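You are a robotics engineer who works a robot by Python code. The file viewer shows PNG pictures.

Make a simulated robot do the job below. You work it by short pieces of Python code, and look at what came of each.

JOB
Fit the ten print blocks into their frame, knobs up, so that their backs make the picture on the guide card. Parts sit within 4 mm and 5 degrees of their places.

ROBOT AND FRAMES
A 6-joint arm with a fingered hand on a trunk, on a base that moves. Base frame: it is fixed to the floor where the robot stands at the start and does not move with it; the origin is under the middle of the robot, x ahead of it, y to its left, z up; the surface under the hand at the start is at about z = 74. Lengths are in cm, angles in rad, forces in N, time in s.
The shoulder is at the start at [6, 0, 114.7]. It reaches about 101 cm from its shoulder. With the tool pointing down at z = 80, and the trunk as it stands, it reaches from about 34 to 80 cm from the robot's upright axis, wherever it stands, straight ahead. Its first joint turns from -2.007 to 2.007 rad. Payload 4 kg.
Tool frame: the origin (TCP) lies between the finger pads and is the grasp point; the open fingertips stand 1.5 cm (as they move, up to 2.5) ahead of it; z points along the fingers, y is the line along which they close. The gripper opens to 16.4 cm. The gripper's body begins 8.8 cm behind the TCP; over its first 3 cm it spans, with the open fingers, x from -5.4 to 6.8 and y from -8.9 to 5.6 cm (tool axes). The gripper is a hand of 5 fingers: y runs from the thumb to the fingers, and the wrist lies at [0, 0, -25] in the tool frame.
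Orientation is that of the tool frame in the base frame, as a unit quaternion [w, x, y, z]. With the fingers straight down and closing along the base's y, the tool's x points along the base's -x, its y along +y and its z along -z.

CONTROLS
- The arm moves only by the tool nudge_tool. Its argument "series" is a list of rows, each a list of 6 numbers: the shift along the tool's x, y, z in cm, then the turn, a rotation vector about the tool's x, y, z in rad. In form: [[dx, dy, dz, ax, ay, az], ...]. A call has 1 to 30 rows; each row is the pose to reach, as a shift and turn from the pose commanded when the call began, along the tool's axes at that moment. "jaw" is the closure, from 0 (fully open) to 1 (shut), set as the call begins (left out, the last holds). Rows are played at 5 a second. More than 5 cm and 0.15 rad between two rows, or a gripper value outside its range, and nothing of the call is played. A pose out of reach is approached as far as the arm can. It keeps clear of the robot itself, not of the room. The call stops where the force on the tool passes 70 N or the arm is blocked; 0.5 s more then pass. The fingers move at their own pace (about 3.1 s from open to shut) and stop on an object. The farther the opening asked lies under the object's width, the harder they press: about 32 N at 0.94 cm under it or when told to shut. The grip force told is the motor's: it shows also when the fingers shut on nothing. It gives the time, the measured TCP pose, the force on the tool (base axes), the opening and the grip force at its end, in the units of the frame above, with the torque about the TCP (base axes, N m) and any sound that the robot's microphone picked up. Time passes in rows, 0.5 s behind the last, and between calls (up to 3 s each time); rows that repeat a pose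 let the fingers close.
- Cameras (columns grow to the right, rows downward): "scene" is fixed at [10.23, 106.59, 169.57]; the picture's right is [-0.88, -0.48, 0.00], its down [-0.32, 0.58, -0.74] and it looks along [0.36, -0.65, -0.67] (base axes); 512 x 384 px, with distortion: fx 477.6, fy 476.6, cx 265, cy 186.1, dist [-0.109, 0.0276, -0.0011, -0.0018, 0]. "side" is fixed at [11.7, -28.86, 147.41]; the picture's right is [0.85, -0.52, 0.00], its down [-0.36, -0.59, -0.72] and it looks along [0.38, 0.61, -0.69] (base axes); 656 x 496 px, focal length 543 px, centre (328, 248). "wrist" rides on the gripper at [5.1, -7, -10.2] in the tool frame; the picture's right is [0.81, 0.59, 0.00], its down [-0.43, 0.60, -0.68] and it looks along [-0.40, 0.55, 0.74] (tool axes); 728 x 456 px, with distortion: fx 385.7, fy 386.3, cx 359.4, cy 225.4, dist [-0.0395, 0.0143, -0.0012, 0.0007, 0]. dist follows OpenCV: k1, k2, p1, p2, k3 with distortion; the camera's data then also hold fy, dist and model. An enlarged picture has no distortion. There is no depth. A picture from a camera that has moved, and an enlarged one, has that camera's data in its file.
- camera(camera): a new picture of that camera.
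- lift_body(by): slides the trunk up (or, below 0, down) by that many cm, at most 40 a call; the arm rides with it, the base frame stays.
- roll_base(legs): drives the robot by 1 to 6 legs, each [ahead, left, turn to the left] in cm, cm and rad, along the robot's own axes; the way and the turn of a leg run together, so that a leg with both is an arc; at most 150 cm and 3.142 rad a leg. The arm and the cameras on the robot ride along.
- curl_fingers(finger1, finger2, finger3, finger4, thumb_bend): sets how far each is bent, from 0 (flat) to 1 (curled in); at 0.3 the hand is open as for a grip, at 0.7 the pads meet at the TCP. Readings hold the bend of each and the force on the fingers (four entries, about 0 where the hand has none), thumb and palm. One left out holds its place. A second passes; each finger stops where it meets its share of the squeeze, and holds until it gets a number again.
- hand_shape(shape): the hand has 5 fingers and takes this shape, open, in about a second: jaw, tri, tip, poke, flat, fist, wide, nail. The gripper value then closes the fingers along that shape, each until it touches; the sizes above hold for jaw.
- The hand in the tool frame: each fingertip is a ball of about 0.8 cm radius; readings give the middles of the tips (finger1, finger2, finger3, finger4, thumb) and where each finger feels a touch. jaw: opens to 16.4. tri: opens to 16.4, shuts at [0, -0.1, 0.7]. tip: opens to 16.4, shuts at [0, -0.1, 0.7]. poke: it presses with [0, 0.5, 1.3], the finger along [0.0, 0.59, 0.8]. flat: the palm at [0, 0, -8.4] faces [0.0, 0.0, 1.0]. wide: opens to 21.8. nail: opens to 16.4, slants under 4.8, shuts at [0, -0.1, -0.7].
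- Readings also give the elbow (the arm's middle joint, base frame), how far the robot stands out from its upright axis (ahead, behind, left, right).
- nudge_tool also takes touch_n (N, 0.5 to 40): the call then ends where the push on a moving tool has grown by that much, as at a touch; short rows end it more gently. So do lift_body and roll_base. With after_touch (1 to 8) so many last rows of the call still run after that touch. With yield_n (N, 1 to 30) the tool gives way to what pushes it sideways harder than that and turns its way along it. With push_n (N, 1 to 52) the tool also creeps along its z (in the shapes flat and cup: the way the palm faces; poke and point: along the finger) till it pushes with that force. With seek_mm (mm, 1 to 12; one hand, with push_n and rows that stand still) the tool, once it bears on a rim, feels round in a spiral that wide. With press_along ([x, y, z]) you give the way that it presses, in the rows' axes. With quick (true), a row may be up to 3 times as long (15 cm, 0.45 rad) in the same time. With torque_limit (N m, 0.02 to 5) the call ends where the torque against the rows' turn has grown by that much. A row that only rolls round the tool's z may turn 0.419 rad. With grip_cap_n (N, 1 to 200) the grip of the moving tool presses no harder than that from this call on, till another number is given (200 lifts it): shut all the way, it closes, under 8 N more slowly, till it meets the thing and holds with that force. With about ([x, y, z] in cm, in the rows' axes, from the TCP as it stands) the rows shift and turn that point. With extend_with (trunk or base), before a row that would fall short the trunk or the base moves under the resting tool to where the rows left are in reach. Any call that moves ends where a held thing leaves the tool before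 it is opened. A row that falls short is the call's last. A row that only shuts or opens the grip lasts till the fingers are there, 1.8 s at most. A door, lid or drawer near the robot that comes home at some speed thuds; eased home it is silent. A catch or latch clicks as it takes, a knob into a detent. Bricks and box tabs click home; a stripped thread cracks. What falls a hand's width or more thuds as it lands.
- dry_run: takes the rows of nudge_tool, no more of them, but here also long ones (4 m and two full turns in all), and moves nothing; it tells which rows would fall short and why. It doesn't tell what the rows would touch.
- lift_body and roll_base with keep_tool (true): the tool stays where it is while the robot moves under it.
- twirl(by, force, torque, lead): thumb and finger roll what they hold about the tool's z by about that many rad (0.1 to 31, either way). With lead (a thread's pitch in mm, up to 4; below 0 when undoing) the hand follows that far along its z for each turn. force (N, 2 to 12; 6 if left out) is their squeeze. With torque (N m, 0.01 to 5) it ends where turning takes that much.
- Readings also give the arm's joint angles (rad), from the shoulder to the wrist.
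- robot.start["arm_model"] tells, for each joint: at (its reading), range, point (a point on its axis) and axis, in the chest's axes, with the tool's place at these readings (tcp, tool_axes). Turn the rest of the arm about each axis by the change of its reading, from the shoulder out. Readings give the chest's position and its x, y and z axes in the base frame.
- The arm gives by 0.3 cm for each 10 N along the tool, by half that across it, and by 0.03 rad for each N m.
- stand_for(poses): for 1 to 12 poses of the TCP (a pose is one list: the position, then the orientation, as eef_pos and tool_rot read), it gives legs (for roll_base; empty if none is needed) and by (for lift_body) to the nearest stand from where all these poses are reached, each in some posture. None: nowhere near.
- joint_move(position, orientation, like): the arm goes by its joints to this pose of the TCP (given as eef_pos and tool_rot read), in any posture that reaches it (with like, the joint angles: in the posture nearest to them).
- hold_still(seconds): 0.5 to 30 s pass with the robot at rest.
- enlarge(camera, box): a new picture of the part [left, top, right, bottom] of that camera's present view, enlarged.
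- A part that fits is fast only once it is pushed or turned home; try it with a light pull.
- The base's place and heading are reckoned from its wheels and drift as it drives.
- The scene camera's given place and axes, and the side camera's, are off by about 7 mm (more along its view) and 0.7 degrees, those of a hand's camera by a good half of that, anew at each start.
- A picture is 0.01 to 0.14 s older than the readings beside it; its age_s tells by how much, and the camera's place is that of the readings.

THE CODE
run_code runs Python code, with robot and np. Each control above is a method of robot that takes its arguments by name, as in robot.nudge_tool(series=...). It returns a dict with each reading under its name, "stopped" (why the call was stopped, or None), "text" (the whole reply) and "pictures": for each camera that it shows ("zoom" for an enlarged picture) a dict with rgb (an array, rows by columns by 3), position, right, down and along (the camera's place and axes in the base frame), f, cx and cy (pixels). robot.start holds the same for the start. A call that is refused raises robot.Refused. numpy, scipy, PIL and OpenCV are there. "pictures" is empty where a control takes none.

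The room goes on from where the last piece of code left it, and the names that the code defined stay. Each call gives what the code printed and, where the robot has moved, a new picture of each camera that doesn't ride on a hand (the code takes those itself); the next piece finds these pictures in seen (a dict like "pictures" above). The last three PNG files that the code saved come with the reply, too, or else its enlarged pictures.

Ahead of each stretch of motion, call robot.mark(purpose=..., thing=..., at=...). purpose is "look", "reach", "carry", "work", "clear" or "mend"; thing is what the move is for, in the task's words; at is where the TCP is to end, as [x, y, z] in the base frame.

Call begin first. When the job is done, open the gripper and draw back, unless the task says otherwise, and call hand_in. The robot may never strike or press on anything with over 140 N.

Request:
begin()

```text
The code runs in /workdir/runs/start0.
t: 0.0
eef_pos: [51.57, -5.74, 102.46]
tool_rot: [-0.002, 0.0, 1.0, 0.0]
force: [-0.7, 0.4, 0.3]
ft_torque: [-0.02, 0.01, 0.01]
grip_width: 16.39
finger_force: 0.2
shape: jaw
bend: [0.3, 0.3, 0.3, 0.3, 0.3]
finger forces: [0.0, 0.0, 0.1, 0.0, 0.1, 0.0]
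fingertips: [[8.52, -2.86, 0.69], [5.32, 7.28, 0.74], [-5.3, 7.27, 0.73], [-8.49, -2.77, 0.72], [0.0, -8.98, 0.69]]
joint angles: [0.126, 0.204, 0.0, 2.0, 0.0, 0.937, -1.696]
elbow: [16.92, -1.53, 148.35]
trunk travel left (down, up): [-67.5, 31.5]
robot x, y, heading: [0.12, 0.26, -0.005]
stands out: [61.3, 30.8, 30.8, 30.8]
chest position: [0.08, 0.1, 114.71]
chest axes: [[1.0, 0.0, -0.0011], [0.0, 1.0, -0.0007], [0.0011, 0.0007, 1.0]]
at 0 s; pictures: scene, side
```

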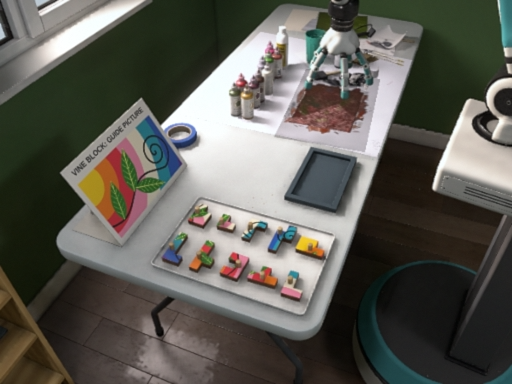

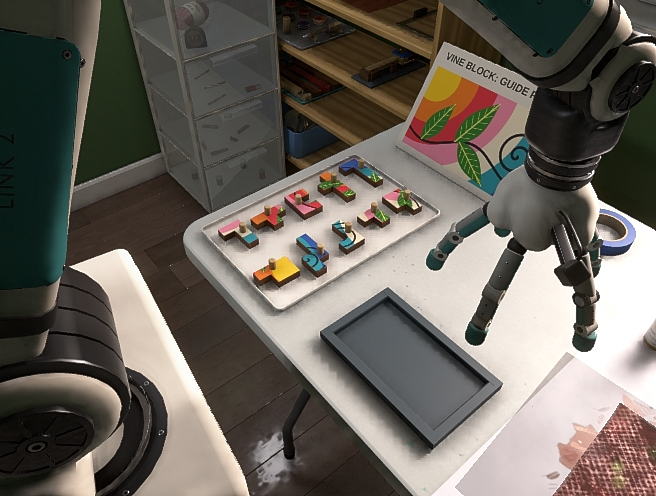

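```python
import os, json
from PIL import Image
import cv2
print(robot.start.keys())
print(robot.start['arm_model'])
for k,v in robot.start['pictures'].items():
    print(k,{a:b for a,b in v.items() if a!='rgb'})
def save(p,name):
    Image.fromarray(np.asarray(p['rgb']).astype(np.uint8)).save(name)
r=robot.enlarge(camera='scene',box=[50,90,200,250]); z_card=r['pictures']['zoom']; print({a:b for a,b in z_card.items() if a!='rgb'}, z_card['rgb'].shape); save(z_card,'card.png')
r=robot.enlarge(camera='scene',box=[145,185,345,320]); z_tray=r['pictures']['zoom']; save(z_tray,'tray.png')
r=robot.enlarge(camera='side',box=[200,145,445,320]); z_tray2=r['pictures']['zoom']; save(z_tray2,'tray2.png')
print(r['text'])
```

```text
dict_keys(['stopped', 'text', 't', 'eef_pos', 'tool_rot', 'force', 'ft_torque', 'grip_width', 'finger_force', 'shape', 'bend', 'finger forces', 'fingertips', 'joint angles', 'elbow', 'trunk travel left (down, up)', 'robot x, y, heading', 'stands out', 'chest position', 'chest axes', 'pictures', 'arm_model'])
{'at': [0.12619, 0.20473, 0.0, 1.99997, -0.00017, 0.93672, -1.69681], 'range': [[-1.95477, 1.95477], [-0.31416, 2.70526], [0.0, 0.0], [0.03491, 2.56563], [-2.86234, 2.86234], [-1.41372, 1.41372], [-3.00197, 3.00197]], 'point': [[5.88, -0.07, -9.96], [5.87, -0.08, 0.04], [7.99, -0.35, 10.4], [16.73, -1.48, 33.8], [29.37, -3.08, 29.29], [51.36, -5.85, 13.03], [51.36, -5.85, 6.03]], 'axis': [[0.0011, 0.0007, -1.0], [0.1258, 0.9921, 0.0008], [0.0, 0.0, 0.0], [0.1258, 0.9921, 0.0008], [0.7999, -0.1009, -0.5915], [0.1257, 0.9921, 0.0007], [0.0012, 0.0005, -1.0]], 'slides': [False, False, False, False, False, False, False], 'tcp': [51.38, -5.84, -11.97], 'tool_axes': [[-1.0, 0.0, -0.0012], [0.0, 1.0, 0.0005], [0.0012, 0.0005, -1.0]]}
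scene {'position': array([ 10.23, 106.59, 169.57]), 'right': array([-0.8756, -0.4831,  0.    ]), 'down': array([-0.3226,  0.5848, -0.7443]), 'along': array([ 0.3596, -0.6517, -0.6679]), 'f': 477.6, 'cx': 265.0, 'cy': 186.1, 'fy': 476.6, 'dist': array([-0.109 ,  0.0276, -0.0011, -0.0018,  0.    ]), 'model': 'radial', 'age_s': 0.037}
wrist {'position': array([ 46.61, -12.62, 112.74]), 'right': array([-0.8092,  0.5875,  0.0019]), 'down': array([0.4337, 0.5952, 0.6765]), 'along': array([ 0.3963,  0.5483, -0.7365]), 'f': 385.7, 'cx': 359.4, 'cy': 225.4, 'fy': 386.3, 'dist': array([-0.0395,  0.0143, -0.0012,  0.0007,  0.    ]), 'model': 'radial', 'age_s': 0.043}
side {'position': array([ 11.7 , -28.86, 147.41]), 'right': array([ 0.8521, -0.5233,  0.    ]), 'down': array([-0.3628, -0.5907, -0.7208]), 'along': array([ 0.3772,  0.6142, -0.6932]), 'f': 543.0, 'cx': 328.0, 'cy': 248.0, 'age_s': 0.033}
{'position': array([ 10.23, 106.59, 169.57]), 'right': array([-0.8756, -0.4831,  0.    ]), 'down': array([-0.3226,  0.5848, -0.7443]), 'along': array([ 0.3596, -0.6517, -0.6679]), 'f': 1117.3, 'cx': 589.5, 'cy': 230.4, 'age_s': 0.037} (384, 512, 3)
2.68 times; it has an f, cx and cy of its own
at 0 s; pictures: card.png, tray.png, tray2.png
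```

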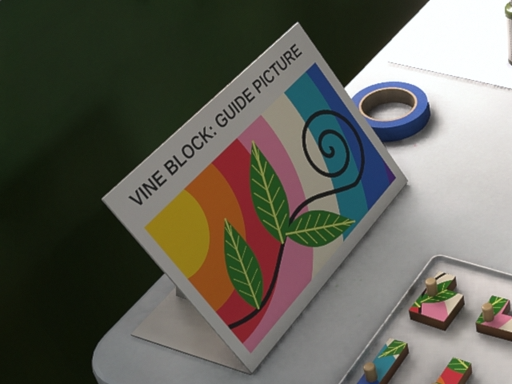

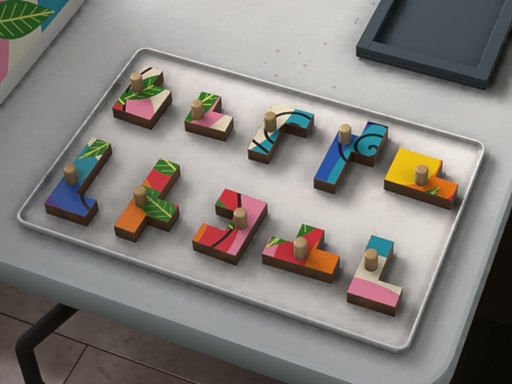

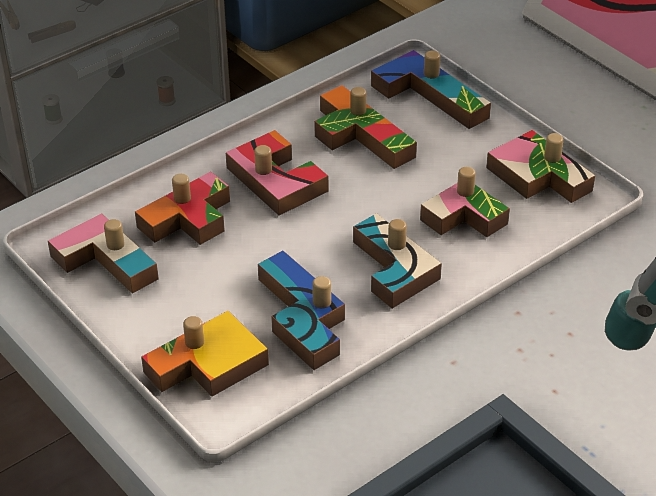

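```python
def cam_of(p): return {k:v for k,v in p.items() if k!='rgb'}
def project(p,P):
    P=np.asarray(P,float); d=P-np.asarray(p['position'])
    x=d@np.asarray(p['right']); y=d@np.asarray(p['down']); z=d@np.asarray(p['along'])
    x=x/z; y=y/z
    if p.get('dist') is not None:
        k1,k2,p1,p2,k3=p['dist']; r2=x*x+y*y
        c=1+k1*r2+k2*r2**2+k3*r2**3
        x,y=x*c+2*p1*x*y+p2*(r2+2*x*x), y*c+p1*(r2+2*y*y)+2*p2*x*y
    return np.stack([p['f']*x+p['cx'],p.get('fy',p['f'])*y+p['cy']],-1)
def ray(p,uv):
    uv=np.asarray(uv,float)
    x=(uv[...,0]-p['cx'])/p['f']; y=(uv[...,1]-p['cy'])/p.get('fy',p['f'])
    if p.get('dist') is not None:
        k1,k2,p1,p2,k3=p['dist']; x0,y0=x.copy(),y.copy()
        for _ in range(20):
            r2=x*x+y*y; c=1+k1*r2+k2*r2**2+k3*r2**3
            x,y=(x0-2*p1*x*y-p2*(r2+2*x*x))/c,(y0-p1*(r2+2*y*y)-2*p2*x*y)/c
    d=x[...,None]*np.asarray(p['right'])+y[...,None]*np.asarray(p['down'])+np.asarray(p['along'])
    return d/np.linalg.norm(d,axis=-1,keepdims=True)
def back(p,uv,z):
    d=ray(p,uv); o=np.asarray(p['position'])
    t=(z-o[2])/d[...,2]
    return o+d*t[...,None]
def triang(obs):
    A=np.zeros((3,3)); b=np.zeros(3)
    for p,uv in obs:
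        d=ray(p,uv); M=np.eye(3)-np.outer(d,d); A+=M; b+=M@np.asarray(p['position'])
    X=np.linalg.solve(A,b)
    res=[np.linalg.norm(np.cross(ray(p,uv),X-np.asarray(p['position']))) for p,uv in obs]
    return X,res
def mosaic(camera,box,zoom=6):
    # build one big undistorted picture out of enlarged tiles
    W,H={'scene':(512,384),'side':(656,496),'wrist':(728,456)}[camera]
    tw,th=W/zoom,H/zoom
    l,t,r_,b=box
    nx=max(1,int(np.ceil((r_-l-tw)/(tw*0.8)))+1); ny=max(1,int(np.ceil((b-t-th)/(th*0.8)))+1)
    xs=np.linspace(l,max(l,r_-tw),nx); ys=np.linspace(t,max(t,b-th),ny)
    tiles=[]
    for y in ys:
        for x in xs:
            tiles.append(robot.enlarge(camera=camera,box=[float(x),float(y),float(min(W,x+tw)),float(min(H,y+th))])['pictures']['zoom'])
    f=float(np.mean([q['f'] for q in tiles]))
    x0=min(-q['cx']/q['f'] for q in tiles); x1=max((q['rgb'].shape[1]-q['cx'])/q['f'] for q in tiles)
    y0=min(-q['cy']/q['f'] for q in tiles); y1=max((q['rgb'].shape[0]-q['cy'])/q['f'] for q in tiles)
    Wm,Hm=int((x1-x0)*f),int((y1-y0)*f)
    out=cam_of(tiles[0]); out.update(f=f,cx=-x0*f,cy=-y0*f)
    acc=np.zeros((Hm,Wm,3),np.float32); ws=np.zeros((Hm,Wm),np.float32)
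    for q in tiles:
        s=f/q['f']; M=np.array([[s,0,out['cx']-s*q['cx']],[0,s,out['cy']-s*q['cy']]])
        h,w=q['rgb'].shape[:2]
        wt=np.outer(np.minimum(np.arange(h)+1,h-np.arange(h)),np.minimum(np.arange(w)+1,w-np.arange(w))).astype(np.float32)**2
        a=cv2.warpAffine(np.asarray(q['rgb']).astype(np.float32),M,(Wm,Hm),flags=cv2.INTER_CUBIC,borderMode=cv2.BORDER_REPLICATE)
        ww=cv2.warpAffine(wt,M,(Wm,Hm))
        acc+=a*ww[...,None]; ws+=ww
    out['rgb']=np.clip(acc/np.maximum(ws,1e-6)[...,None],0,255).astype(np.uint8)
    return out
def ortho(p,xr,yr,z,s=25):
    # picture: up = +x, left = +y
    xs=np.arange(xr[1],xr[0],-1/s); ys=np.arange(yr[1],yr[0],-1/s)
    X,Y=np.meshgrid(xs,ys,indexing='ij')
    uv=project(p,np.stack([X,Y,np.full_like(X,z)],-1)).astype(np.float32)
    return cv2.remap(np.asarray(p['rgb']).astype(np.uint8),uv[...,0],uv[...,1],cv2.INTER_CUBIC)
S0=robot.start['pictures']
M_side_tray=mosaic('side',[195,145,450,320])
M_side_frame=mosaic('side',[310,280,510,455])
M_scene_tray=mosaic('scene',[145,185,345,320])
M_scene_frame=mosaic('scene',[275,140,365,220])
M_scene_card=mosaic('scene',[55,90,195,250])
M_side_card=mosaic('side',[390,35,560,210])
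for m in (M_side_tray,M_side_frame,M_scene_tray,M_scene_frame,M_scene_card,M_side_card): print(m['rgb'].shape,m['f'])
save(M_side_tray,'a.png'); save(M_scene_tray,'b.png'); save(M_scene_card,'c.png')
```

```text
(1049, 1529, 3) 3256.9777777777776
(1049, 1200, 3) 3256.9777777777776
(810, 1203, 3) 2817.4444444444443
(480, 540, 3) 2843.2
(959, 841, 3) 2779.8333333333335
(1049, 1020, 3) 3257.4666666666667
at 0 s; pictures: a.png, b.png, c.png
```

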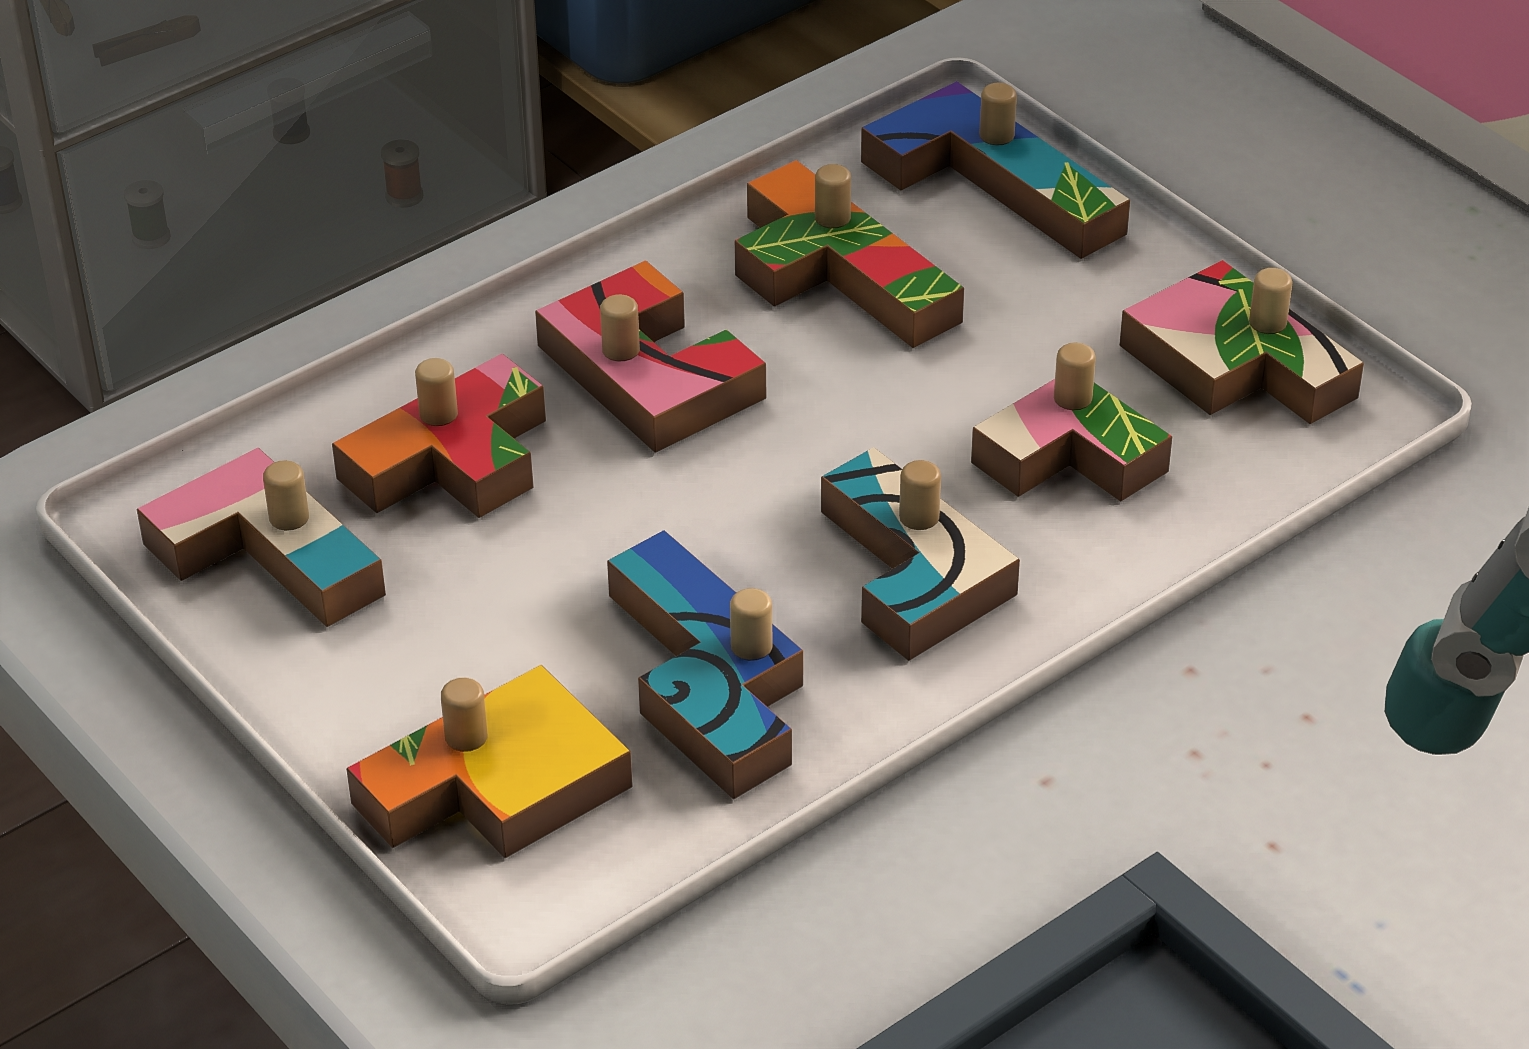

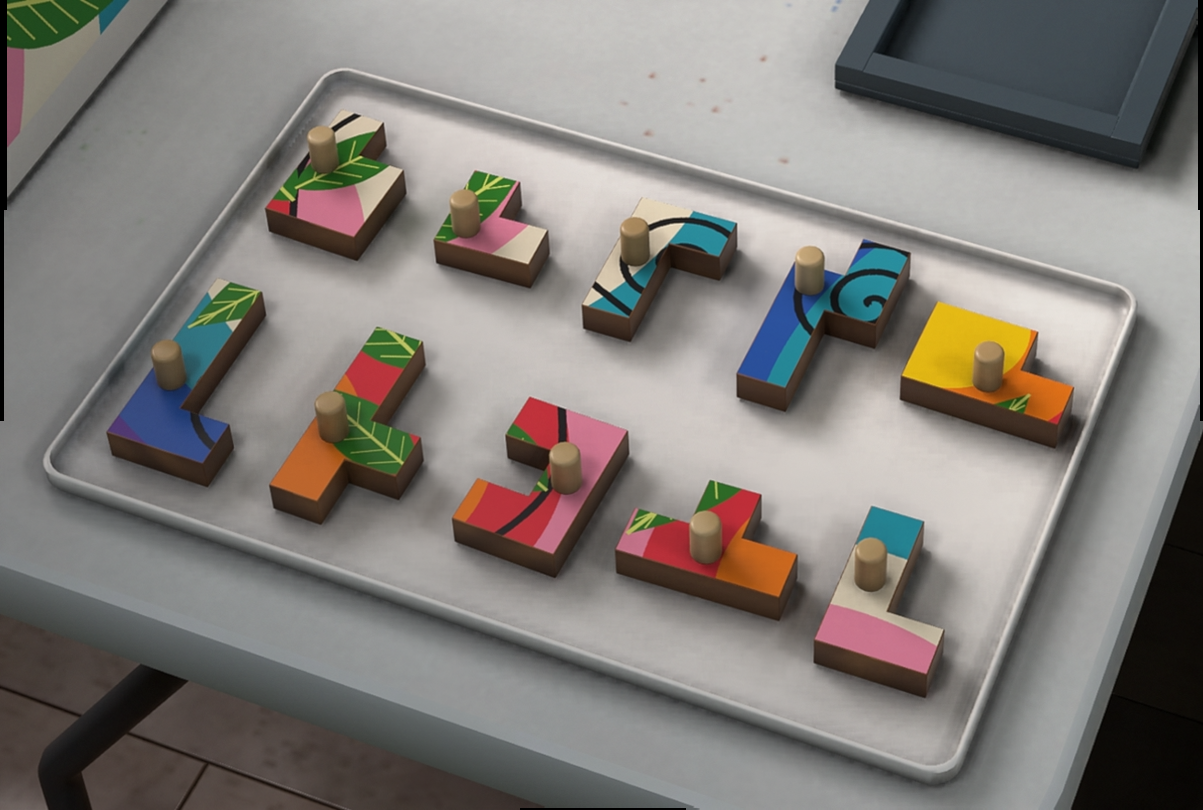

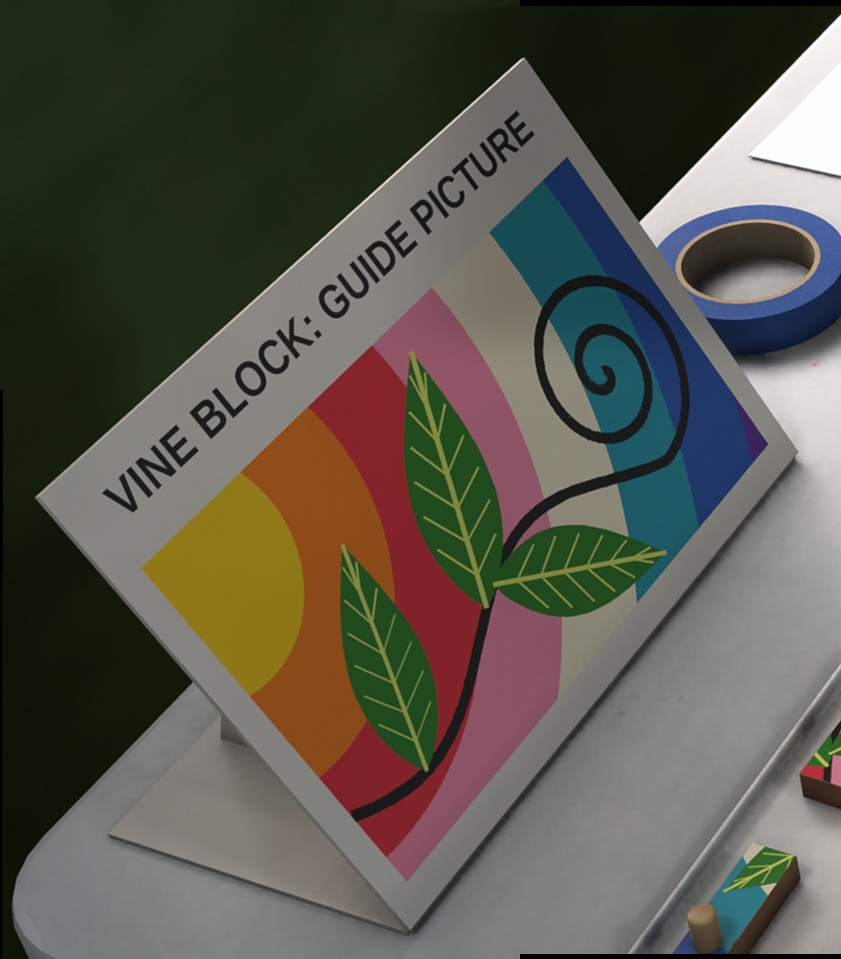

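```python
src=np.float32([[141,568],[568,157],[768,444],[407,881]]); dst=np.float32([[0,0],[1080,0],[1080,600],[0,600]])
Hc=cv2.getPerspectiveTransform(src,dst)
card=cv2.warpPerspective(M_scene_card['rgb'],Hc,(1080,600),flags=cv2.INTER_CUBIC)
c2=np.clip(card*1.6,0,255).astype(np.uint8)
for i in range(10): cv2.line(c2,(i*120,0),(i*120,600),(255,255,255),1)
for j in range(6): cv2.line(c2,(0,j*120),(1080,j*120),(255,255,255),1)
Image.fromarray(c2).save('a.png')
o=ortho(M_side_tray,(35,85),(22,62),75.7,28); Image.fromarray(o).save('b.png')
save(M_side_frame,'c.png')
```

```text
at 0 s; pictures: a.png, b.png, c.png
```

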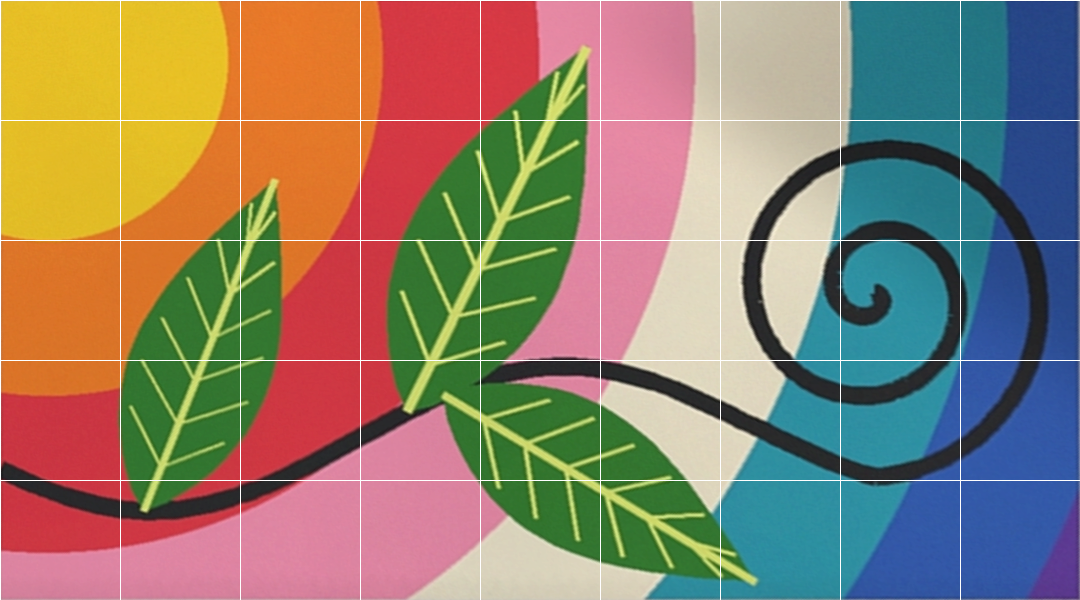

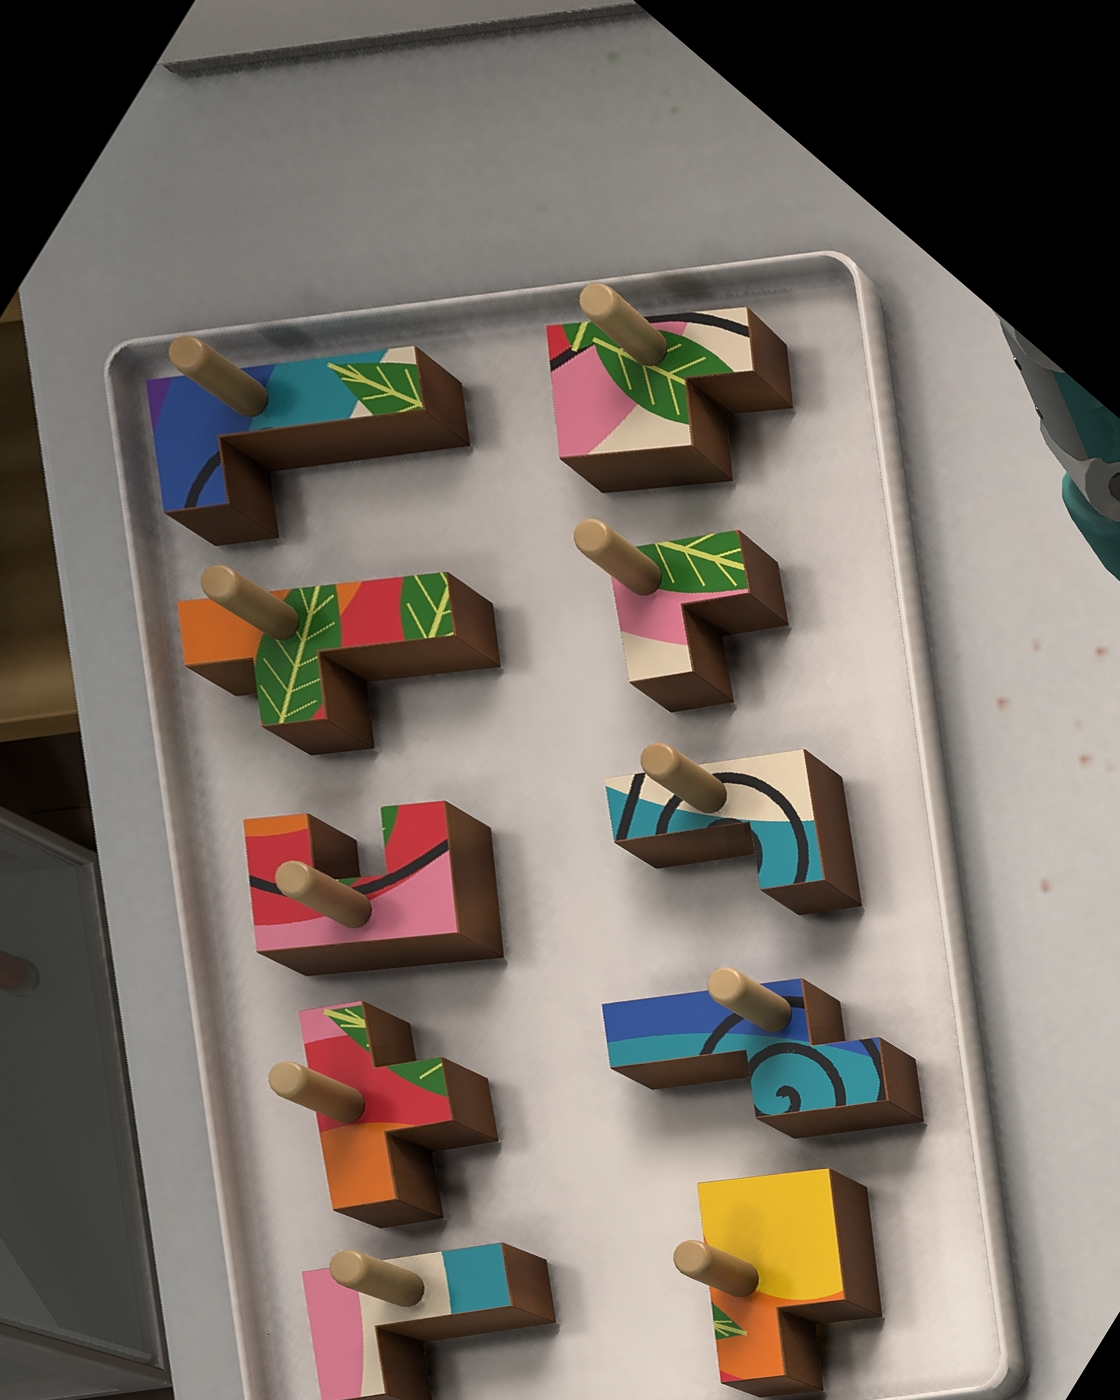

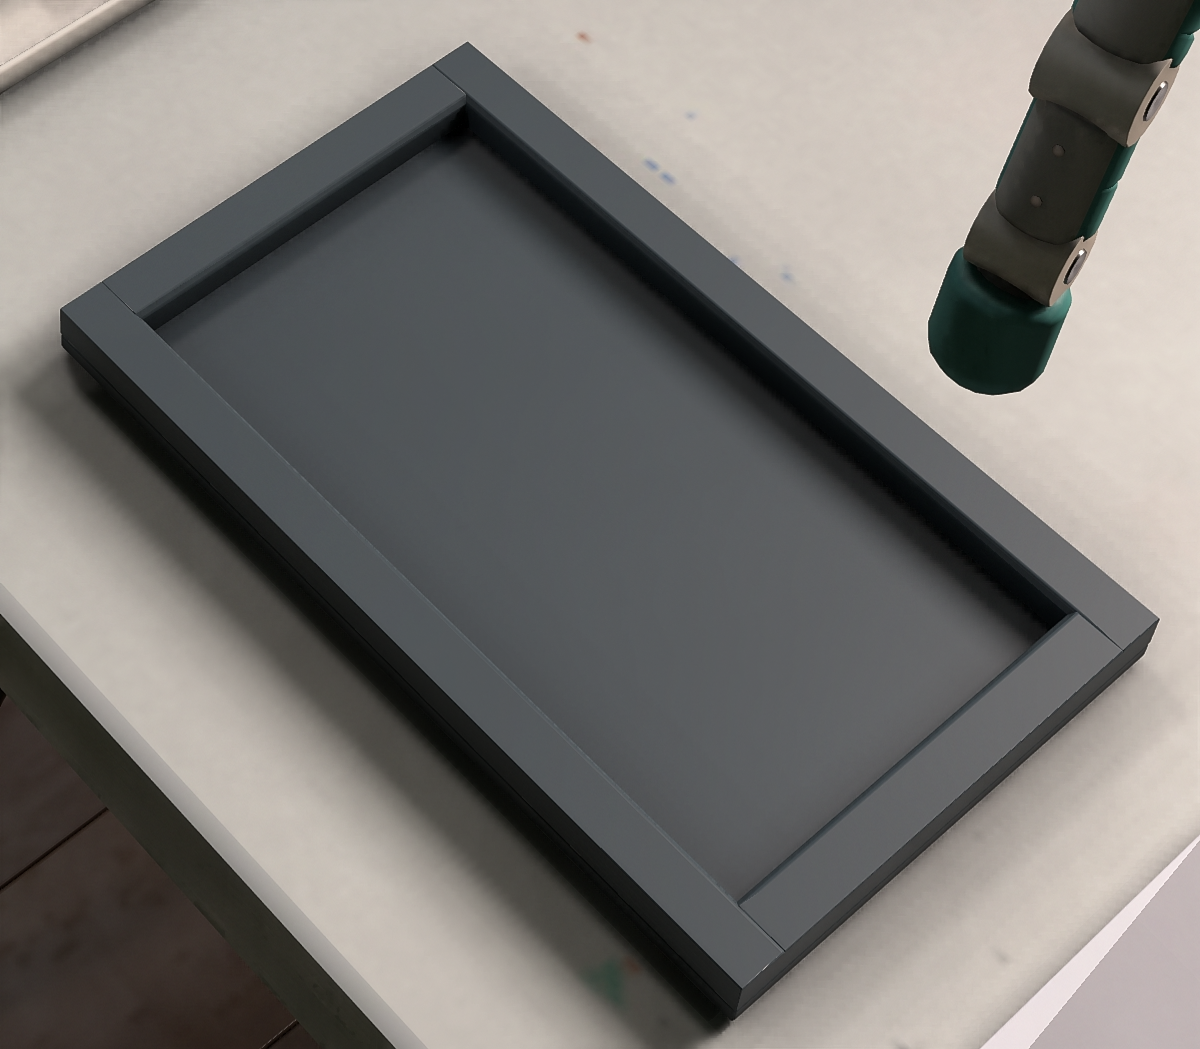

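```python
r=robot.camera(camera='wrist'); W0=r['pictures']['wrist']; save(W0,'a.png')
save(M_scene_frame,'b.png')
M_side_hand=mosaic('side',[410,150,630,370],zoom=4); save(M_side_hand,'c.png')
print(cam_of(W0))
```

```text
{'position': array([ 46.61, -12.62, 112.74]), 'right': array([-0.8092,  0.5875,  0.0019]), 'down': array([0.4337, 0.5952, 0.6765]), 'along': array([ 0.3963,  0.5483, -0.7365]), 'f': 385.7, 'cx': 359.4, 'cy': 225.4, 'fy': 386.3, 'dist': array([-0.0395,  0.0143, -0.0012,  0.0007,  0.    ]), 'model': 'radial', 'age_s': 0.043}
at 0 s; pictures: a.png, b.png, c.png
```

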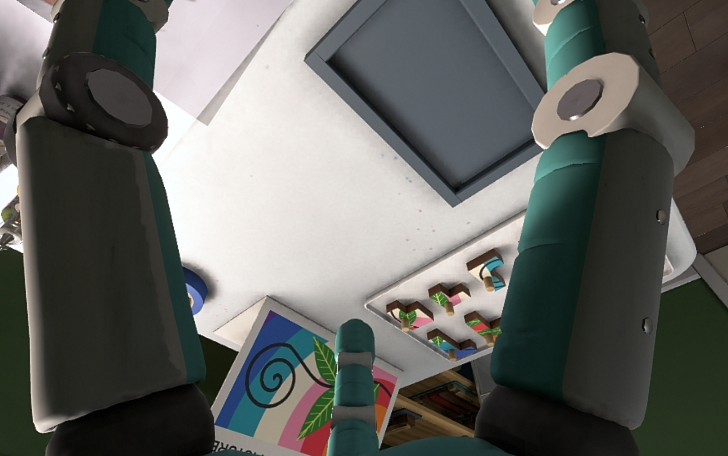

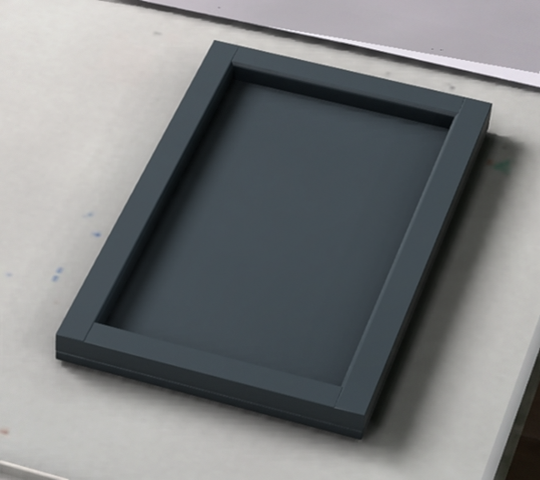

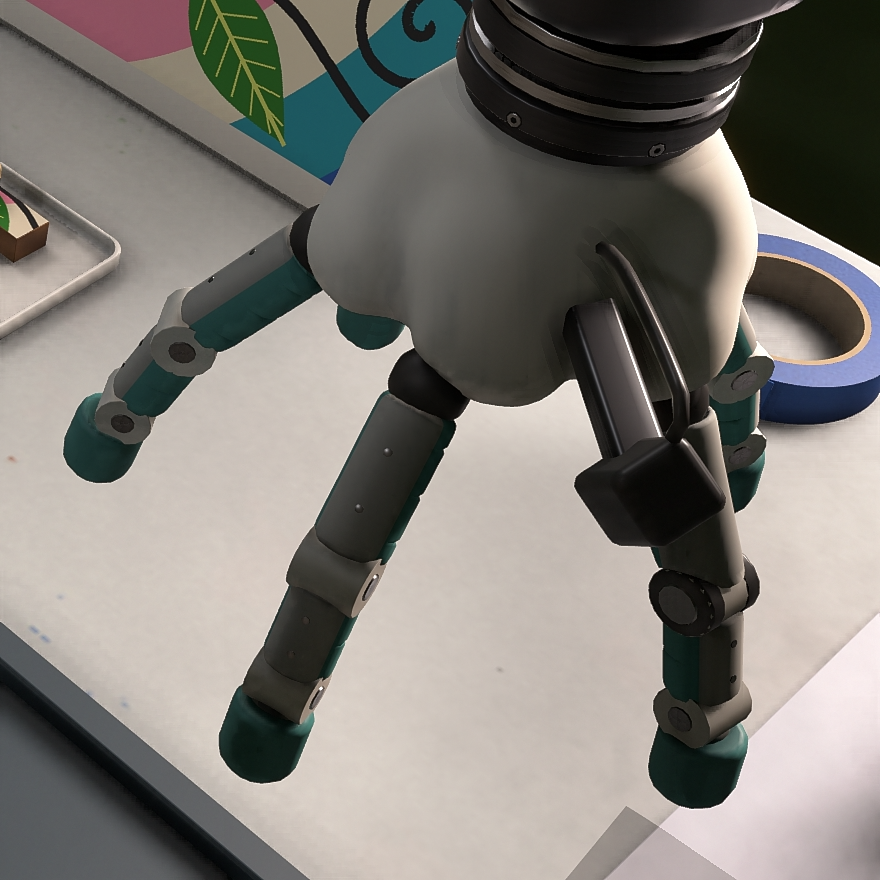

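```python
from scipy.optimize import least_squares
from scipy.spatial.transform import Rotation as Rot
POLY={
'yellow':([(0,0),(2,0),(2,1),(3,1),(3,2),(0,2)],(1.5,1.5)),
'T':([(2,0),(5,0),(5,1),(4,1),(4,2),(3,2),(3,1),(2,1)],(3.5,0.5)),
'Y':([(0,2),(4,2),(4,3),(2,3),(2,4),(1,4),(1,3),(0,3)],(1.5,2.5)),
'U':([(0,3),(1,3),(1,4),(2,4),(2,3),(3,3),(3,5),(0,5)],(1.5,4.5)),
'P':([(3,3),(6,3),(6,4),(5,4),(5,5),(3,5)],(4.5,3.5)),
'L3':([(4,1),(5,1),(5,2),(6,2),(6,3),(4,3)],(4.5,2.5)),
'pink':([(5,0),(8,0),(8,1),(6,1),(6,2),(5,2)],(6.5,0.5)),
'spiral':([(6,1),(8,1),(8,2),(7,2),(7,4),(6,4)],(6.5,2.5)),
'N':([(8,0),(9,0),(9,3),(8,3),(8,4),(7,4),(7,2),(8,2)],(8.5,2.5)),
'L5':([(5,4),(8,4),(8,3),(9,3),(9,5),(5,5)],(7.5,4.5))}
NAMES=list(POLY)
def R2(t): return np.array([[np.cos(t),-np.sin(t)],[np.sin(t),np.cos(t)]])
def local_poly(n,a,g):
    V,k=POLY[n]; V=np.array(V,float)-k
    P=np.stack([-V[:,1],-V[:,0]],1)*a   # clockwise seen from above
    e=np.roll(P,-1,0)-P; e/=np.linalg.norm(e,axis=1,keepdims=True)
    nin=np.stack([e[:,1],-e[:,0]],1)
    return P+g*(nin+np.roll(nin,1,0))
def piece_pts(n,pose,a,g,z):
    P=local_poly(n,a,g)@R2(pose[2]).T+np.asarray(pose[:2])
    return np.c_[P,np.full(len(P),z)]
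side_c={
'yellow':[(503,822),(457,776),(390,812),(347,768),(541,665),(631,751)],
'T':[(333,442),(502,354),(544,386),(490,417),(531,453),(478,481),(432,447),(375,478)],
'Y':[(748,183),(797,160),(963,287),(916,312),(828,246),(774,272),(736,240),(787,214)],
'U':[(537,309),(647,261),(684,292),(674,353),(727,330),(766,365),(655,418)],
'P':[(1121,311),(1223,261),(1362,362),(1312,388),(1263,352),(1212,379)],
'L3':[(973,428),(1171,435),(1122,465),(1072,429),(1020,460)],
'pink':[(138,509),(261,448),(384,560),(325,592),(239,512),(177,544)],
'spiral':[(821,477),(872,448),(1019,559),(909,625),(862,587),(917,555)],
'N':[(608,561),(665,531),(803,651),(746,684),(791,729),(734,763),(640,677),(698,645)],
'L5':[(862,127),(958,83),(1129,201),(1083,224),(948,132),(901,154)]}
knob_base={'yellow':(466,736),'T':(438,412),'Y':(833,215),'U':(620,348),'P':(1268,320),'L3':(1073,396),'pink':(288,516),'spiral':(919,516),'N':(751,644),'L5':(997,132)}
th0={'yellow':-90,'T':90,'Y':0,'U':0,'P':0,'L3':-90,'pink':0,'spiral':-90,'N':90,'L5':180}
pose0={}
for n in NAMES:
    k=back(M_side_tray,np.array(knob_base[n],float),75.7)
    C=back(M_side_tray,np.array(side_c[n],float),75.7)
    def f(x):
        P=piece_pts(n,x[:3],x[3],x[4],75.7)
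        i=np.argmin(np.linalg.norm(C[:,None]-P[None],axis=2),1)
        return (C-P[i])[:,:2].ravel()
    s=least_squares(f,[k[0],k[1],np.radians(th0[n]+5),2.4,0.05])
    pose0[n]=s.x[:3].copy()
    print(n,np.round(s.x[:2],2),round(np.degrees(s.x[2]),1),np.round(s.x[3:],3),'knob',np.round(k[:2]-s.x[:2],2),'rms',np.round(np.sqrt(np.mean(s.fun**2)),3))
fo_side=[(468,42),(1159,620),(741,988),(61,308)]; fo_scene=[(56,335),(215,40),(492,103),(364,415)]
for a_,b_ in zip(fo_side,fo_scene): print(triang([(M_side_frame,np.array(a_,float)),(M_scene_frame,np.array(b_,float))]))
for a_,b_ in [((138,509),(934,673)),((631,751),(937,303)),((958,83),(108,432)),((1362,362),(345,111))]: print(triang([(M_side_tray,np.array(a_,float)),(M_scene_tray,np.array(b_,float))]))
print('floor legs',back(S0['side'],np.array([290.,457]),0),back(S0['scene'],np.array([298.,380]),0),back(S0['scene'],np.array([160.,335]),0))
print('table edge',back(S0['side'],np.array([[186.,240],[300,375],[400,490]]),74))
```

```text
yellow [39.35 35.5 ] -83.2 [2.418 0.046] knob [-0.01  0.06] rms 0.009
T [45.58 49.53] 99.7 [2.404 0.027] knob [0.   0.15] rms 0.038
Y [62.8  51.91] 6.6 [2.445 0.059] knob [0.1  0.16] rms 0.033
U [52.55 49.33] 5.1 [2.441 0.05 ] knob [-0.01  0.11] rms 0.069
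P [72.51 38.8 ] 5.4 [2.407 0.038] knob [0.17 0.09] rms 0.025
L3 [64.34 39.  ] -80.0 [2.429 0.076] knob [0.12 0.09] rms 0.021
pink [39.05 47.4 ] 8.4 [2.478 0.097] knob [-0.07  0.15] rms 0.022
spiral [56.56 36.65] -81.4 [2.447 0.073] knob [0.07 0.06] rms 0.026
N [48.8  34.31] 97.5 [2.421 0.044] knob [0.04 0.13] rms 0.042
L5 [70.72 53.  ] 186.9 [2.461 0.103] knob [0.17 0.22] rms 0.044
(array([52.71169699, 18.64157714, 78.50574213]), [np.float64(0.15006848211803583), np.float64(0.15006848211803278)])
(array([55.66134903, -5.4367853 , 78.78118005]), [np.float64(0.16877156451519884), np.float64(0.1687715645151902)])
(array([41.02131121, -7.41309459, 78.80775773]), [np.float64(0.22765615247967277), np.float64(0.2276561524796807)])
(array([38.0210429 , 16.63654369, 78.51063839]), [np.float64(0.16755085436940786), np.float64(0.16755085436940095)])
(array([33.8220259 , 47.24893471, 78.55166836]), [np.float64(0.16710987558093654), np.float64(0.1671098755809337)])
(array([41.95164054, 29.95939062, 78.46197806]), [np.float64(0.14132032716810822), np.float64(0.14132032716810122)])
(array([68.83143669, 53.1137782 , 78.60942429]), [np.float64(0.12226018505285828), np.float64(0.12226018505287707)])
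(array([71.16404503, 32.57853305, 78.69646625]), [np.float64(0.19558268696051875), np.float64(0.1955826869604835)])
floor legs [38.72177873 35.4509809   0.        ] [38.63795085 29.6780316   0.        ] [95.07986014 39.41630764  0.        ]
table edge [[28.87670393 52.84951791 74.        ]
 [32.86025101 13.98975459 74.        ]
 [35.47159989 -8.48537102 74.        ]]
at 0 s; pictures: none, as the robot has not moved
```

```python
Mw0=mosaic('wrist',[290,0,560,380],zoom=3); save(Mw0,'a.png'); print(cam_of(Mw0),Mw0['rgb'].shape)
z=robot.enlarge(camera='scene',box=[256,192,512,384])['pictures']['zoom']; save(z,'b.png')
```

```text
{'position': array([ 46.61, -12.62, 112.74]), 'right': array([-0.8092,  0.5875,  0.0019]), 'down': array([0.4337, 0.5952, 0.6765]), 'along': array([ 0.3963,  0.5483, -0.7365]), 'f': 1134.6333333333334, 'cx': 210.61995687872883, 'cy': 672.4984461019358, 'age_s': 0.043} (1133, 814, 3)
at 0 s; pictures: a.png, b.png
```

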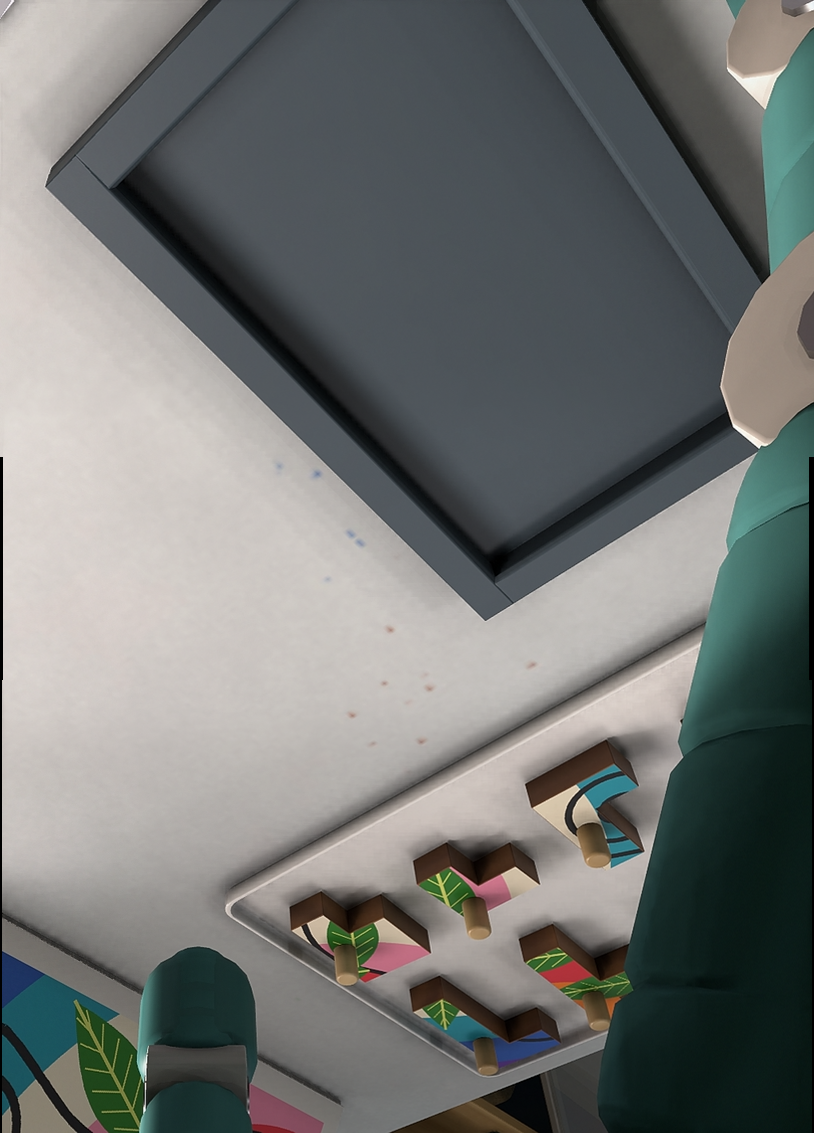

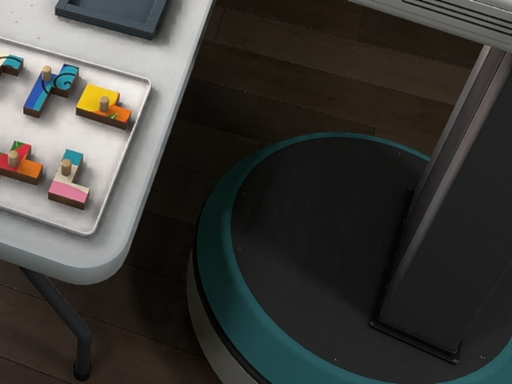

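```python
print(triang([(M_side_frame,np.array([468.,42])),(Mw0,np.array([485.,620]))]))
print(triang([(M_side_frame,np.array([1159.,620])),(Mw0,np.array([46.,186]))]))
print(triang([(M_scene_frame,np.array([56.,335])),(Mw0,np.array([485.,620]))]))
print(triang([(M_scene_frame,np.array([215.,40])),(Mw0,np.array([46.,186]))]))
scene_c={
'P':[(266,207),(345,111),(385,123),(405,169),(357,233)],
'L3':[(435,239),(474,171),(521,181),(500,217),(549,229),(531,262)],
'spiral':[(583,304),(640,198),(737,221),(720,254),(669,244),(630,314)],
'N':[(737,374),(786,385),(826,310),(877,320),(910,252),(863,240)],
'yellow':[(901,373),(937,303),(1037,331),(1023,368),(1073,387),(1058,422)],
'L5':[(108,432),(218,280),(263,291),(182,409),(229,423),(206,460)],
'Y':[(271,486),(377,327),(424,341),(377,421),(421,435),(400,473),(346,459),(319,500)],
'U':[(453,517),(479,479),(530,492),(507,434),(531,398),(629,431),(555,553)],
'T':[(616,550),(636,509),(690,521),(710,480),(761,494),(744,537),(797,555),(779,597)],
'pink':[(815,640),(873,507),(924,520),(888,611),(944,629),(927,673)]}
def corr(p,c):
    # c: shift (cm) and turn (rad) in the camera's own axes
    B=np.stack([p['right'],p['down'],p['along']],1).astype(float)
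    U,_,Vt=np.linalg.svd(B); B=U@Vt
    B2=B@Rot.from_rotvec(c[3:6]).as_matrix()
    q=dict(p); q['position']=np.asarray(p['position'])+B@c[:3]
    q['right'],q['down'],q['along']=B2[:,0],B2[:,1],B2[:,2]
    return q
def frame_rect(fp,hx,hy,z):
    P=np.array([[hx,hy],[hx,-hy],[-hx,-hy],[-hx,hy]])@R2(fp[2]).T+np.asarray(fp[:2])
    return np.c_[P,np.full(4,z)]
idx_side={};idx_scene={}
for n in NAMES:
    P=piece_pts(n,pose0[n],2.43,0.06,75.7)
    idx_side[n]=np.argmin(np.linalg.norm(project(M_side_tray,P)[None]-np.array(side_c[n])[:,None],axis=2),1)
    P=back(M_side_tray,project(M_side_tray,P),78.5)
    idx_scene[n]=np.argmin(np.linalg.norm(project(M_scene_tray,P)[None]-np.array(scene_c[n])[:,None],axis=2),1)
def f(x):
    cs,cc,cw=x[0:6],x[6:12],x[12:18]; a,g,zt,zf,hx,hy=x[18:24]; fp=x[24:27]; pp=x[27:].reshape(-1,3)
    R=[cs/([.5,.5,.8]+[.008]*3),cc/([.5,.5,.8]+[.008]*3),cw/([.3,.3,.4]+[.005]*3)]
    for i,n in enumerate(NAMES):
        P=piece_pts(n,pp[i],a,g,zt)
        R.append((project(corr(M_side_tray,cs),P[idx_side[n]])-side_c[n]).ravel()/1.5)
        R.append((project(corr(M_scene_tray,cc),P[idx_scene[n]])-scene_c[n]).ravel()/1.5)
        if n=='P': R.append((project(corr(Mw0,cw),P[[1,5]])-[(290,931),(430,952)]).ravel()/1.5)
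        if n=='spiral': R.append((project(corr(Mw0,cw),P[[0,2]])-[(532,809),(638,783)]).ravel()/1.5)
    F=frame_rect(fp,hx,hy,zf)
    R.append((project(corr(M_side_frame,cs),F)-fo_side).ravel()/1.5)
    R.append((project(corr(M_scene_frame,cc),F)-fo_scene).ravel()/1.5)
    R.append((project(corr(Mw0,cw),F[:2])-[(485,620),(46,186)]).ravel()/1.5)
    return np.concatenate(R)
x0=np.r_[np.zeros(18),2.35,0.06,78,78,7.4,12.1,47,5.6,0.12,np.concatenate([pose0[n] for n in NAMES])]
s=least_squares(f,x0,loss='soft_l1'); x=s.x
sd=np.sqrt(np.diag(np.linalg.inv(s.jac.T@s.jac)))
np.set_printoptions(precision=3,suppress=True,linewidth=160)
print(x[:18].reshape(3,6)); print(x[18:27],'\n',sd[18:27]); print(np.c_[x[27:].reshape(-1,3)[:,:2],np.degrees(x[27:].reshape(-1,3)[:,2])]); print(np.sqrt(np.mean(s.fun**2)))
X_init=x.copy()
```

```text
(array([56.1928798 , 22.40795267, 72.61674502]), [np.float64(0.2960962296288977), np.float64(0.2960962296288985)])
(array([58.50705497, -4.53590823, 74.92438111]), [np.float64(0.4618642874717717), np.float64(0.46186428747175917)])
(array([54.01220196, 17.51966445, 77.4393586 ]), [np.float64(0.8903816869680241), np.float64(0.8903816869680055)])
(array([56.58494087, -5.86252161, 78.54314374]), [np.float64(0.9019262105947778), np.float64(0.9019262105947692)])
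[[ 0.557 -0.196  0.595 -0.008  0.005  0.003]
 [-0.323  0.303  0.039 -0.006 -0.012  0.003]
 [ 0.125 -0.12  -0.776 -0.002  0.008 -0.   ]]
[ 2.363  0.06  76.615 76.476  7.535 12.309 48.626  5.853  0.13 ] 
 [0.016 0.009 0.56  0.571 0.053 0.082 0.402 0.446 0.004]
[[ 39.625  33.499 -83.468]
 [ 45.723  47.06   99.463]
 [ 62.457  49.186   6.567]
 [ 52.493  46.76    5.175]
 [ 71.909  36.422   5.154]
 [ 63.968  36.701 -79.957]
 [ 39.333  45.055   8.323]
 [ 56.412  34.493 -81.368]
 [ 48.834  32.286  97.388]
 [ 70.182  50.209 187.307]]
0.8015316267150469
at 0 s; pictures: none, as the robot has not moved
```

```python
robot.mark(purpose='reach',thing='print blocks on the tray',at=[51.6,16.3,102.5])
r=robot.roll_base(legs=[[0,22,0]]); print(r['text'])
r=robot.hand_shape(shape='tri'); print(r['text'])
last=r
rw=robot.camera(camera='wrist'); print(rw['text']); W1=rw['pictures']['wrist']; save(W1,'a.png'); print(cam_of(W1))
```

```text
t: 2.1
eef_pos: [51.57, 15.73, 102.58]
tool_rot: [-0.002, 0.003, 1.0, -0.001]
force: [-0.6, 0.0, 0.3]
ft_torque: [-0.01, -0.05, 0.02]
grip_width: 16.39
finger_force: 0.1
shape: jaw
bend: [0.3, 0.3, 0.3, 0.3, 0.3]
finger forces: [0.0, 0.0, 0.1, 0.0, 0.0, 0.0]
fingertips: [[8.52, -2.86, 0.69], [5.32, 7.28, 0.74], [-5.3, 7.27, 0.73], [-8.49, -2.77, 0.72], [0.0, -8.98, 0.69]]
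joint angles: [0.126, 0.206, 0.0, 1.998, -0.002, 0.939, -1.695]
elbow: [16.74, 20.47, 148.34]
trunk travel left (down, up): [-67.5, 31.5]
robot x, y, heading: [0.43, 22.13, -0.002]
stands out: [61.3, 30.8, 30.8, 30.8]
chest position: [0.29, 21.64, 114.63]
chest axes: [[1.0, -0.0049, -0.0011], [0.0049, 1.0, -0.0009], [0.0011, 0.0009, 1.0]]
t: 3.0
eef_pos: [51.57, 15.69, 102.58]
tool_rot: [-0.002, 0.003, 1.0, -0.001]
force: [0.3, -1.3, -0.5]
ft_torque: [-0.01, 0.03, 0.01]
grip_width: 16.39
finger_force: 0.1
shape: tri
bend: [0.11, 0.3, 0.3, 0.11, 0.22]
finger forces: [0.1, 0.0, 0.1, 0.0, 0.0, 0.0]
fingertips: [[10.82, -3.55, -0.74], [5.32, 7.28, 0.74], [-5.3, 7.27, 0.73], [-10.86, -3.46, -0.69], [0.0, -8.98, 0.69]]
joint angles: [0.126, 0.206, 0.0, 1.998, -0.002, 0.939, -1.696]
elbow: [16.74, 20.47, 148.34]
trunk travel left (down, up): [-67.5, 31.5]
robot x, y, heading: [0.43, 22.13, -0.002]
stands out: [63.7, 30.8, 30.8, 30.8]
chest position: [0.29, 21.61, 114.63]
chest axes: [[1.0, -0.0049, -0.0011], [0.0049, 1.0, -0.0007], [0.0011, 0.0007, 1.0]]
taken
{'position': array([ 46.65,   8.63, 112.72]), 'right': array([-0.806,  0.593,  0.001]), 'down': array([0.438, 0.594, 0.675]), 'along': array([ 0.4  ,  0.545, -0.738]), 'f': 385.7, 'cx': 359.4, 'cy': 225.4, 'fy': 386.3, 'dist': array([-0.04 ,  0.014, -0.001,  0.001,  0.   ]), 'model': 'radial', 'age_s': 0.029}
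at 3 s; pictures: scene, side, a.png
```

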